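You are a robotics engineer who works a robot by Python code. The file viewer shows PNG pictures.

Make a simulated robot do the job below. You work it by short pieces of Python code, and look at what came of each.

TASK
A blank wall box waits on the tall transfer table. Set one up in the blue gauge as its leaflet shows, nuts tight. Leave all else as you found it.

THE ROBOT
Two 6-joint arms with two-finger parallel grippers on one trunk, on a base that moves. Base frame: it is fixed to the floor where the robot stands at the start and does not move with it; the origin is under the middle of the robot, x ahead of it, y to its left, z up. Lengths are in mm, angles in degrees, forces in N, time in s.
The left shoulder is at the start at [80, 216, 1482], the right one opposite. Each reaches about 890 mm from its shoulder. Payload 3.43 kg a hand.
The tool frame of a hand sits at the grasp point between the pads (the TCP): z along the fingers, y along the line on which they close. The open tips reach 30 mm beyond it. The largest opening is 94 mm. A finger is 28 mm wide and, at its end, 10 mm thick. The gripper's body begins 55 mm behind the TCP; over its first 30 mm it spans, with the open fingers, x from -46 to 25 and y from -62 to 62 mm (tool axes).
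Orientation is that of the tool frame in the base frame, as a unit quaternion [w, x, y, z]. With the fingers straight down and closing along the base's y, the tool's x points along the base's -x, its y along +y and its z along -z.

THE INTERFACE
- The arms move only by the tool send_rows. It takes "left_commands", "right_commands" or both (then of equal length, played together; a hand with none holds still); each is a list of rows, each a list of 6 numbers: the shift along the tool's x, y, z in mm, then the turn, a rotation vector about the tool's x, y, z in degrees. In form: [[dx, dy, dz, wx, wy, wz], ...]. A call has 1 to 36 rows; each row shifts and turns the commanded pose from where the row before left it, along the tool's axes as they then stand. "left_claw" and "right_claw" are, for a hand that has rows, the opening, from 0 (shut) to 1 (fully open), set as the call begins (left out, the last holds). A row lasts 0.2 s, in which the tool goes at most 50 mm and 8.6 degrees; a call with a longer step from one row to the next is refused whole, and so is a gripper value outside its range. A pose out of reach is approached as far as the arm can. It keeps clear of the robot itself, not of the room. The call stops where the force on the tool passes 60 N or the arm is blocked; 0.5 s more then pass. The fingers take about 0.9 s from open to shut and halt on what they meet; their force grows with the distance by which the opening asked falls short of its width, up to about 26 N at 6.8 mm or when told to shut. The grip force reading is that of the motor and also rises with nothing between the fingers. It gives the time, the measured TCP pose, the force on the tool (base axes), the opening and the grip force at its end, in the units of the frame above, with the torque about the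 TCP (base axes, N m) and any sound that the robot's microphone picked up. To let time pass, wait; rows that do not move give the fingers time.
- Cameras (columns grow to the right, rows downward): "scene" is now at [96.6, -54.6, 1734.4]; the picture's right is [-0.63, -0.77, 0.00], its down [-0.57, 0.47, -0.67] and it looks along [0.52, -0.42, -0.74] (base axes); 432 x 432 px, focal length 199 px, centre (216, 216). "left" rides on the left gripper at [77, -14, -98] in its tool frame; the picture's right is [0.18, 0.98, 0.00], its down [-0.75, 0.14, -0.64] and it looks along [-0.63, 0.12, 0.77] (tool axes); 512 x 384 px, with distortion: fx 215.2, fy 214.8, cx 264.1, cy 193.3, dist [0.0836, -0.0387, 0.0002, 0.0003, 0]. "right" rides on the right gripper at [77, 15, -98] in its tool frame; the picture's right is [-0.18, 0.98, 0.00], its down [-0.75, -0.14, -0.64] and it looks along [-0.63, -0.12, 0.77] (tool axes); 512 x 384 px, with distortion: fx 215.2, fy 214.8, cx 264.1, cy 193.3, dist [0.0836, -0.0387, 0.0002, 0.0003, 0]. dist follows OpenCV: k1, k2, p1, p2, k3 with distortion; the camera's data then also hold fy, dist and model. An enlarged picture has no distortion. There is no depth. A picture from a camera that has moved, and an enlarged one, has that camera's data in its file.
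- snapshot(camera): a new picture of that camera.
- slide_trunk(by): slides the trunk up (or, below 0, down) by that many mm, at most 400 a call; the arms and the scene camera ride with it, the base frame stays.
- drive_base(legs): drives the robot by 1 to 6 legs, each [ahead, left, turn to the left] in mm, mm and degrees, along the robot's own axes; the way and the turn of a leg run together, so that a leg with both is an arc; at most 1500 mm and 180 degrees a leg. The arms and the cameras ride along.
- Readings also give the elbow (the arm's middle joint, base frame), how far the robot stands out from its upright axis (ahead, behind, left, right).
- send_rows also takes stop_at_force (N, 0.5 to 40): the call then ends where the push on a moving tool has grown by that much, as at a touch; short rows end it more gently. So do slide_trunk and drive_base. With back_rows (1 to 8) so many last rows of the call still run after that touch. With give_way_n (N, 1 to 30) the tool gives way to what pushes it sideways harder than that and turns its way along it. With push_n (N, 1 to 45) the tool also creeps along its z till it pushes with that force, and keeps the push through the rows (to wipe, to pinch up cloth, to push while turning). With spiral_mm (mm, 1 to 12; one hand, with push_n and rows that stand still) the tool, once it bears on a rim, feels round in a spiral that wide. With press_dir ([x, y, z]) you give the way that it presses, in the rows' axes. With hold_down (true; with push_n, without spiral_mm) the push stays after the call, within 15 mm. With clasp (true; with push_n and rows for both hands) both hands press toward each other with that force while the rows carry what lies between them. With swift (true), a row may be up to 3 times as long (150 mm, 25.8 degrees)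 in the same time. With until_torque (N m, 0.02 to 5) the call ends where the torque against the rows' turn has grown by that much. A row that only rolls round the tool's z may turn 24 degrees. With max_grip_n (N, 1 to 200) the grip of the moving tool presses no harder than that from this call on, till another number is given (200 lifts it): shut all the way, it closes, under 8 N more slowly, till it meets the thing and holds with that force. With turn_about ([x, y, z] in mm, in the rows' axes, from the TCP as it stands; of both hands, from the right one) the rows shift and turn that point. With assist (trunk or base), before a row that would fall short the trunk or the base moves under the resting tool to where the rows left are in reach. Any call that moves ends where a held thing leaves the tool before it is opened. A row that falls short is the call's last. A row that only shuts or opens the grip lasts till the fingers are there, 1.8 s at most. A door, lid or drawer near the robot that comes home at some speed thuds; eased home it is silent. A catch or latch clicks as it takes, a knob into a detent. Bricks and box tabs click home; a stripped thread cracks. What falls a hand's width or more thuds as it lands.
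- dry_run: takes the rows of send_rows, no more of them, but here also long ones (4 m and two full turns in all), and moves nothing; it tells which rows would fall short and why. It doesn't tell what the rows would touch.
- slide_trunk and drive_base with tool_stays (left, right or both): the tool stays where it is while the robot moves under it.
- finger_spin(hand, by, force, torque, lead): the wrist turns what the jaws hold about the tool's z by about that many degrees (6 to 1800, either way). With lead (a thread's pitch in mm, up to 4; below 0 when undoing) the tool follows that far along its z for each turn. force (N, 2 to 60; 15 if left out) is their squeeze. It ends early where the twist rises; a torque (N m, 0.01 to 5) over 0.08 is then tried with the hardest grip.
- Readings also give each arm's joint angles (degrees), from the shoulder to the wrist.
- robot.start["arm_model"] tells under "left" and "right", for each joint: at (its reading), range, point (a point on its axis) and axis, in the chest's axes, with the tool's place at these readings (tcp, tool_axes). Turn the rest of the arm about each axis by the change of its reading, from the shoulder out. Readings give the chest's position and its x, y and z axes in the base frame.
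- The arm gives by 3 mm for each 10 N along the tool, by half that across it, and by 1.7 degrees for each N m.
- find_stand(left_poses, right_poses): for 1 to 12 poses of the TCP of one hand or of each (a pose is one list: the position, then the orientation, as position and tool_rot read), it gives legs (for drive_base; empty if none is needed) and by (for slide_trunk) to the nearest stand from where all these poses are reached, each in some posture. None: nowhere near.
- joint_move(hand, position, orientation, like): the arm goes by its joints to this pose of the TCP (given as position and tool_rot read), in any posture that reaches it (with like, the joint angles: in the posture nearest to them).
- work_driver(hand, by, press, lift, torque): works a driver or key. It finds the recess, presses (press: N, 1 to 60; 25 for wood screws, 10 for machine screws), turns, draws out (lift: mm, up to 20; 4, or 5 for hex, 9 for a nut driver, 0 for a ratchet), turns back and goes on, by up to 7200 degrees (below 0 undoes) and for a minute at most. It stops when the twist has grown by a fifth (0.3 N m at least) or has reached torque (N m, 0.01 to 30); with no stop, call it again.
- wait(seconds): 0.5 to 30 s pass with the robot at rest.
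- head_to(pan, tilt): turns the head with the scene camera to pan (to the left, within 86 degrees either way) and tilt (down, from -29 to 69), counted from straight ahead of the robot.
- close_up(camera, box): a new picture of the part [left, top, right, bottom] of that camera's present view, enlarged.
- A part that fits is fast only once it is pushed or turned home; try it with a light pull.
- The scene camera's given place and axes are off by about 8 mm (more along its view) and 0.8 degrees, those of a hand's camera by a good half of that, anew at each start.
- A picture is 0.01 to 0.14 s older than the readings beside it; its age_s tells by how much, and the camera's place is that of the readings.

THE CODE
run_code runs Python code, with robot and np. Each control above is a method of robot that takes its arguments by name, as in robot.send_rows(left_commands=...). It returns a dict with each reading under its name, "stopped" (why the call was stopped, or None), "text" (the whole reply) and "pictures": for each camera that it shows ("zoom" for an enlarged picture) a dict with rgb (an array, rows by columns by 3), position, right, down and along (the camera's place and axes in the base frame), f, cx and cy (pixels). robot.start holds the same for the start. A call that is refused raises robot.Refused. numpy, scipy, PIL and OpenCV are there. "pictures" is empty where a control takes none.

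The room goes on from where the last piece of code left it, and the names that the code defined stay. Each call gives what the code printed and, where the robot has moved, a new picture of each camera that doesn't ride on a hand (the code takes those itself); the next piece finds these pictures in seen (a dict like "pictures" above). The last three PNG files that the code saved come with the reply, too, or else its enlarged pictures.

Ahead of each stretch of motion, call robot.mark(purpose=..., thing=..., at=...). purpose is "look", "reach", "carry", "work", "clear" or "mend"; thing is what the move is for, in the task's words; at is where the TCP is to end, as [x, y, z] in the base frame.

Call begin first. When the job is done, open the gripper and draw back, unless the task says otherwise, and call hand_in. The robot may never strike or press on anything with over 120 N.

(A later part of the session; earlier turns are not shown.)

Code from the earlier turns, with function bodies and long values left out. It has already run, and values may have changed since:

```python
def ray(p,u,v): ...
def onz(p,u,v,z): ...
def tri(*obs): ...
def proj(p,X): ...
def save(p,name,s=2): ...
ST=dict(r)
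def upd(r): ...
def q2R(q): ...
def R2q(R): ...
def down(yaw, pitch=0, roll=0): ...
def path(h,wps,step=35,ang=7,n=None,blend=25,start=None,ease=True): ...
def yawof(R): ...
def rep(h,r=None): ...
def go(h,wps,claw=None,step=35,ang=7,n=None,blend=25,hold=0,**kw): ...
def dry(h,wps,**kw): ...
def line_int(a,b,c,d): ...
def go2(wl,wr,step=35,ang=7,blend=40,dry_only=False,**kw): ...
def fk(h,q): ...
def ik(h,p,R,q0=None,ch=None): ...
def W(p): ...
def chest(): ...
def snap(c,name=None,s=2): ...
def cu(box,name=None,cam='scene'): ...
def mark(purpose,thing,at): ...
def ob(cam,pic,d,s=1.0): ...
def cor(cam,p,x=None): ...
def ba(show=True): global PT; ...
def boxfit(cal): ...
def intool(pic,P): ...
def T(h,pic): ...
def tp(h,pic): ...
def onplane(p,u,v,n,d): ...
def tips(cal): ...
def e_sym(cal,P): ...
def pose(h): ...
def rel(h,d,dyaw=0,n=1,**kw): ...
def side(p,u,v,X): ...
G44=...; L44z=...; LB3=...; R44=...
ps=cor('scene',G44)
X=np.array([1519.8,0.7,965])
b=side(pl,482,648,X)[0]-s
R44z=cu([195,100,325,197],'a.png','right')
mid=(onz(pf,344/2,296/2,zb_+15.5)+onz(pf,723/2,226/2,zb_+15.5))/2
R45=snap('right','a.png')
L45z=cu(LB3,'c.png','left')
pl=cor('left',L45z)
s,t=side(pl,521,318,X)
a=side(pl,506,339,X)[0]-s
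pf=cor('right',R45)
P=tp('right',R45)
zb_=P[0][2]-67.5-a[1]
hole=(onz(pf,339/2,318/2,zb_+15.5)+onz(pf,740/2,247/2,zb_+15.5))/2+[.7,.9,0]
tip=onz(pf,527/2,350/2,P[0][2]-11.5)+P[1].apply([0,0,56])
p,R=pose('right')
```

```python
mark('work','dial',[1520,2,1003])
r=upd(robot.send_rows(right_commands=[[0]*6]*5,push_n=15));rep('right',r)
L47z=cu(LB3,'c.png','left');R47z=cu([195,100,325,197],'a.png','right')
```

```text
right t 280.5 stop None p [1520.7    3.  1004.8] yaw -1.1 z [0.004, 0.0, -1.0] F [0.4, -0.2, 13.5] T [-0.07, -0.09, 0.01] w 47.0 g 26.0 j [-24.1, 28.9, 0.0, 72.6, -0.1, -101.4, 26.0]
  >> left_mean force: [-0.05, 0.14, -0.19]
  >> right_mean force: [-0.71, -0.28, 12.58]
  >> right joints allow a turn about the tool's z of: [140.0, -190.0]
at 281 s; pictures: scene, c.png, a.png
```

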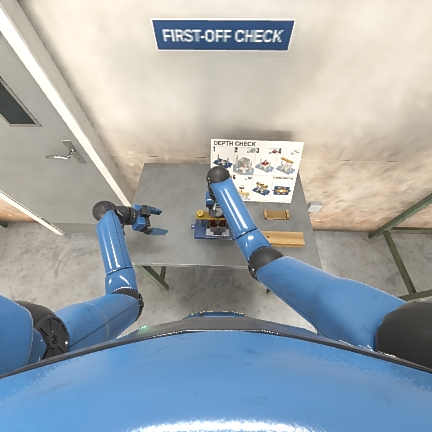

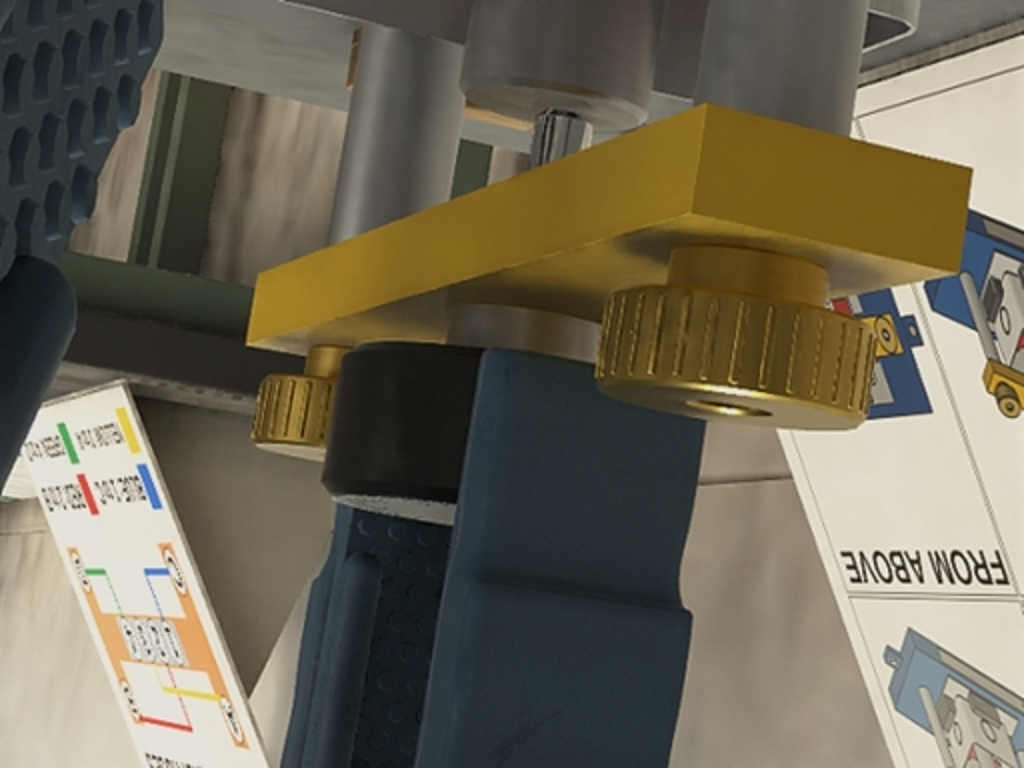

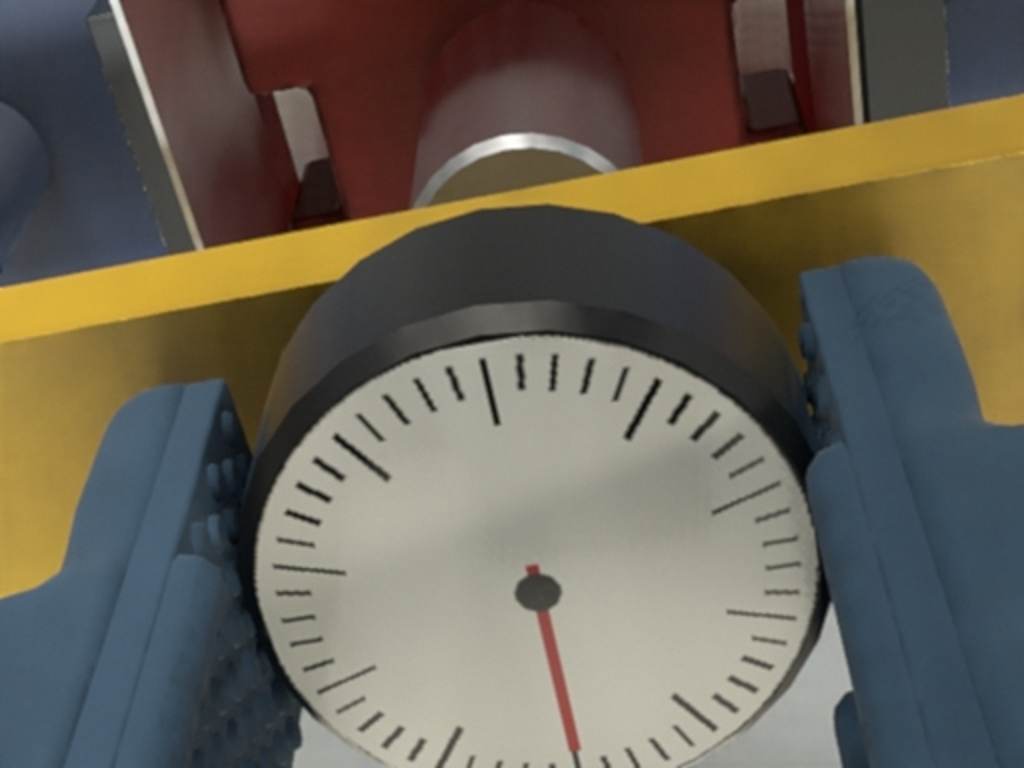

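```python
mark('clear','dial',[1420,-250,1080])
r=upd(robot.send_rows(right_commands=[[0,0,-4,0,0,0],[0]*6,[0]*6],right_claw=0.72));rep('right',r)
p,R=pose('right')
WP=[(p+[0,0,48],None),([1480,-100,1070],down(-1,12)),([1420,-250,1080],down(0,28))]
d=dry('right',WP,blend=20,step=32)
if 'fall short' not in d['text'] and ST['right_gripper_width']>60:
    r=go('right',WP,blend=20,step=32)
    L48z=cu([175,120,305,217],'c.png','left');G48=cu([188,186,248,246],'b.png');A48=cu([120,130,330,290],'a.png')
```

```text
right t 281.4 stop None p [1520.6    0.1 1001.4] yaw -1.0 z [0.003, -0.0, -1.0] F [0.6, 0.0, -0.5] T [0.01, -0.03, 0.02] w 68.0 g 0.0 j [-24.1, 28.4, 0.0, 73.0, -0.1, -101.2, 26.0]
  >> left_mean force: [0.12, -0.29, -0.09]
  >> right_mean force: [-0.37, 0.16, 0.02]
  >> right joints allow a turn about the tool's z of: [140.0, -190.0]
11 every row is in reach
right t 284.0 stop None p [1418.9 -248.4 1081. ] yaw 0.0 z [0.468, -0.003, -0.884] F [0.1, 0.4, 0.1] T [0.01, -0.04, -0.04] w 68.0 g 0.0 j [6.5, -6.6, 0.0, 130.2, 2.4, -95.8, -4.8]
  >> right joints allow a turn about the tool's z of: [170.0, -160.0]
at 284 s; pictures: scene, c.png, b.png, a.png
```

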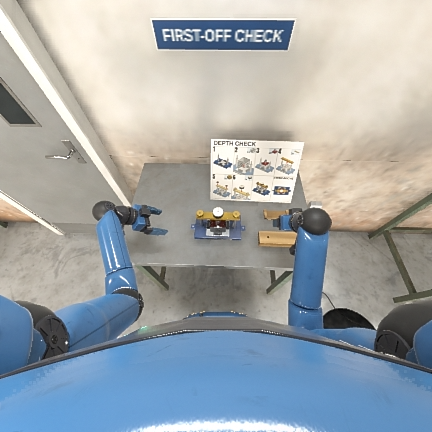

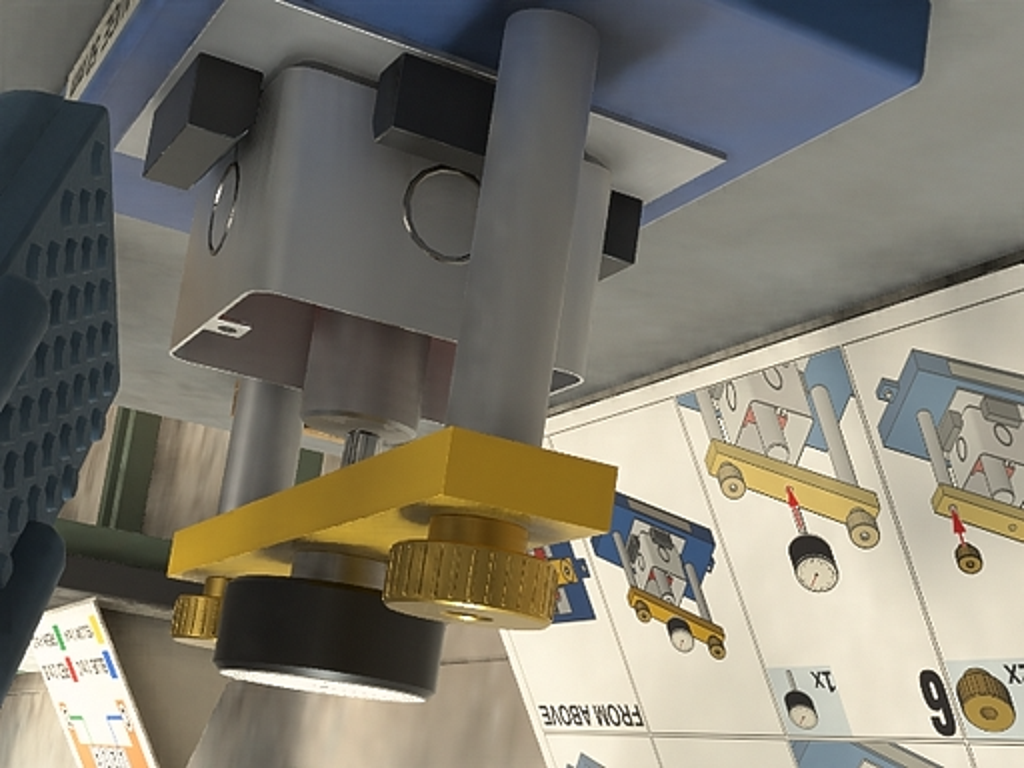

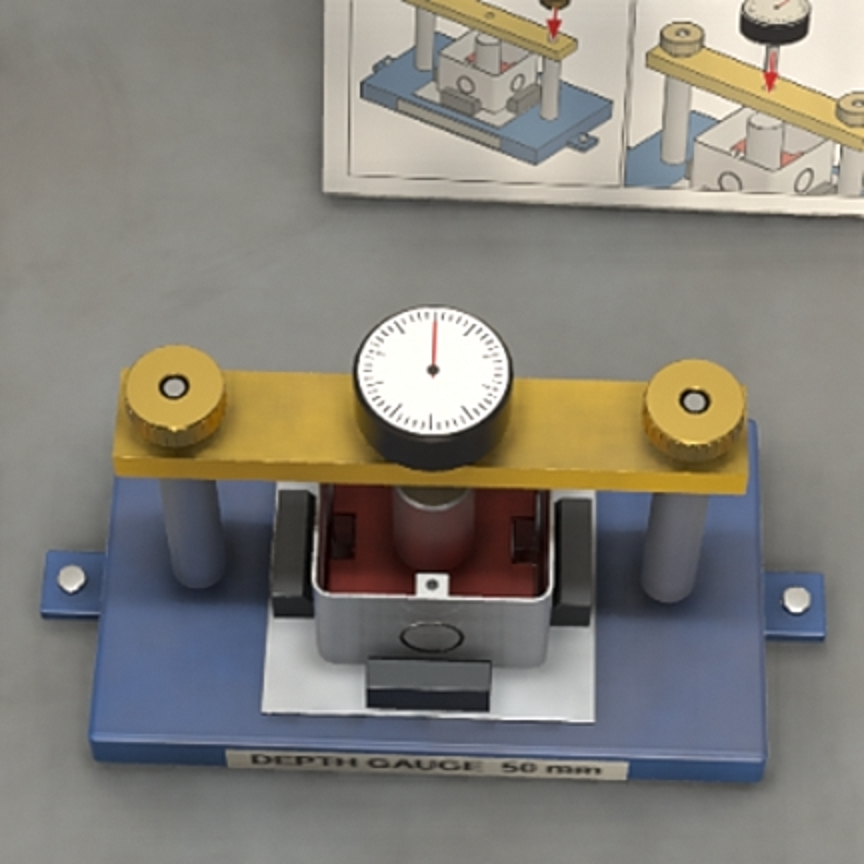

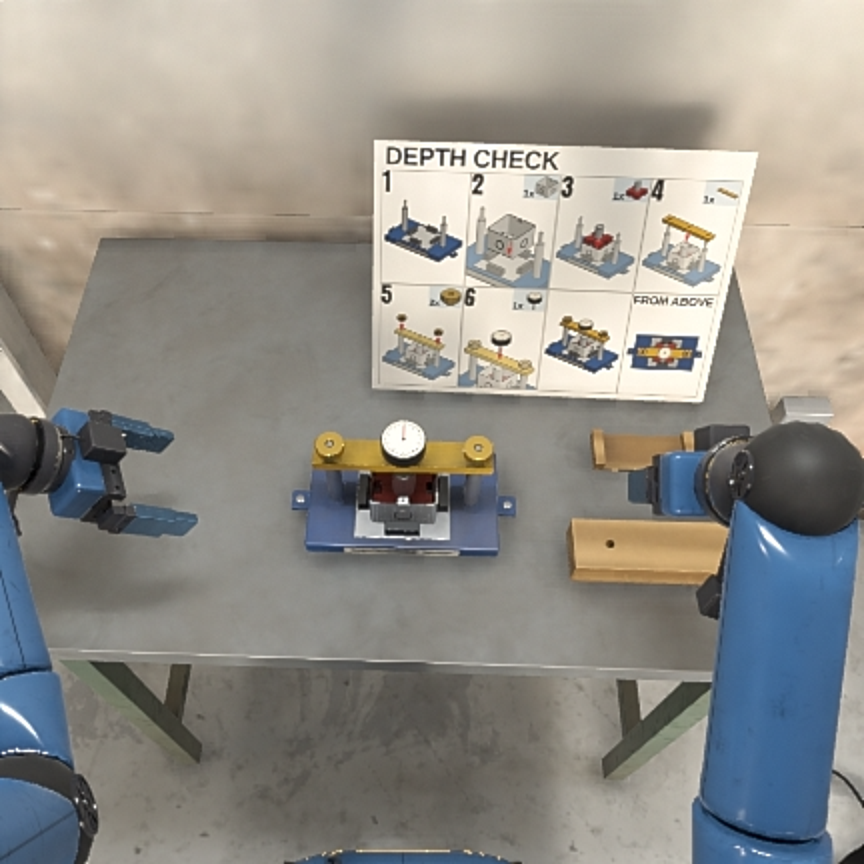

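Request:
hand_in()

```text
Handed in.
```

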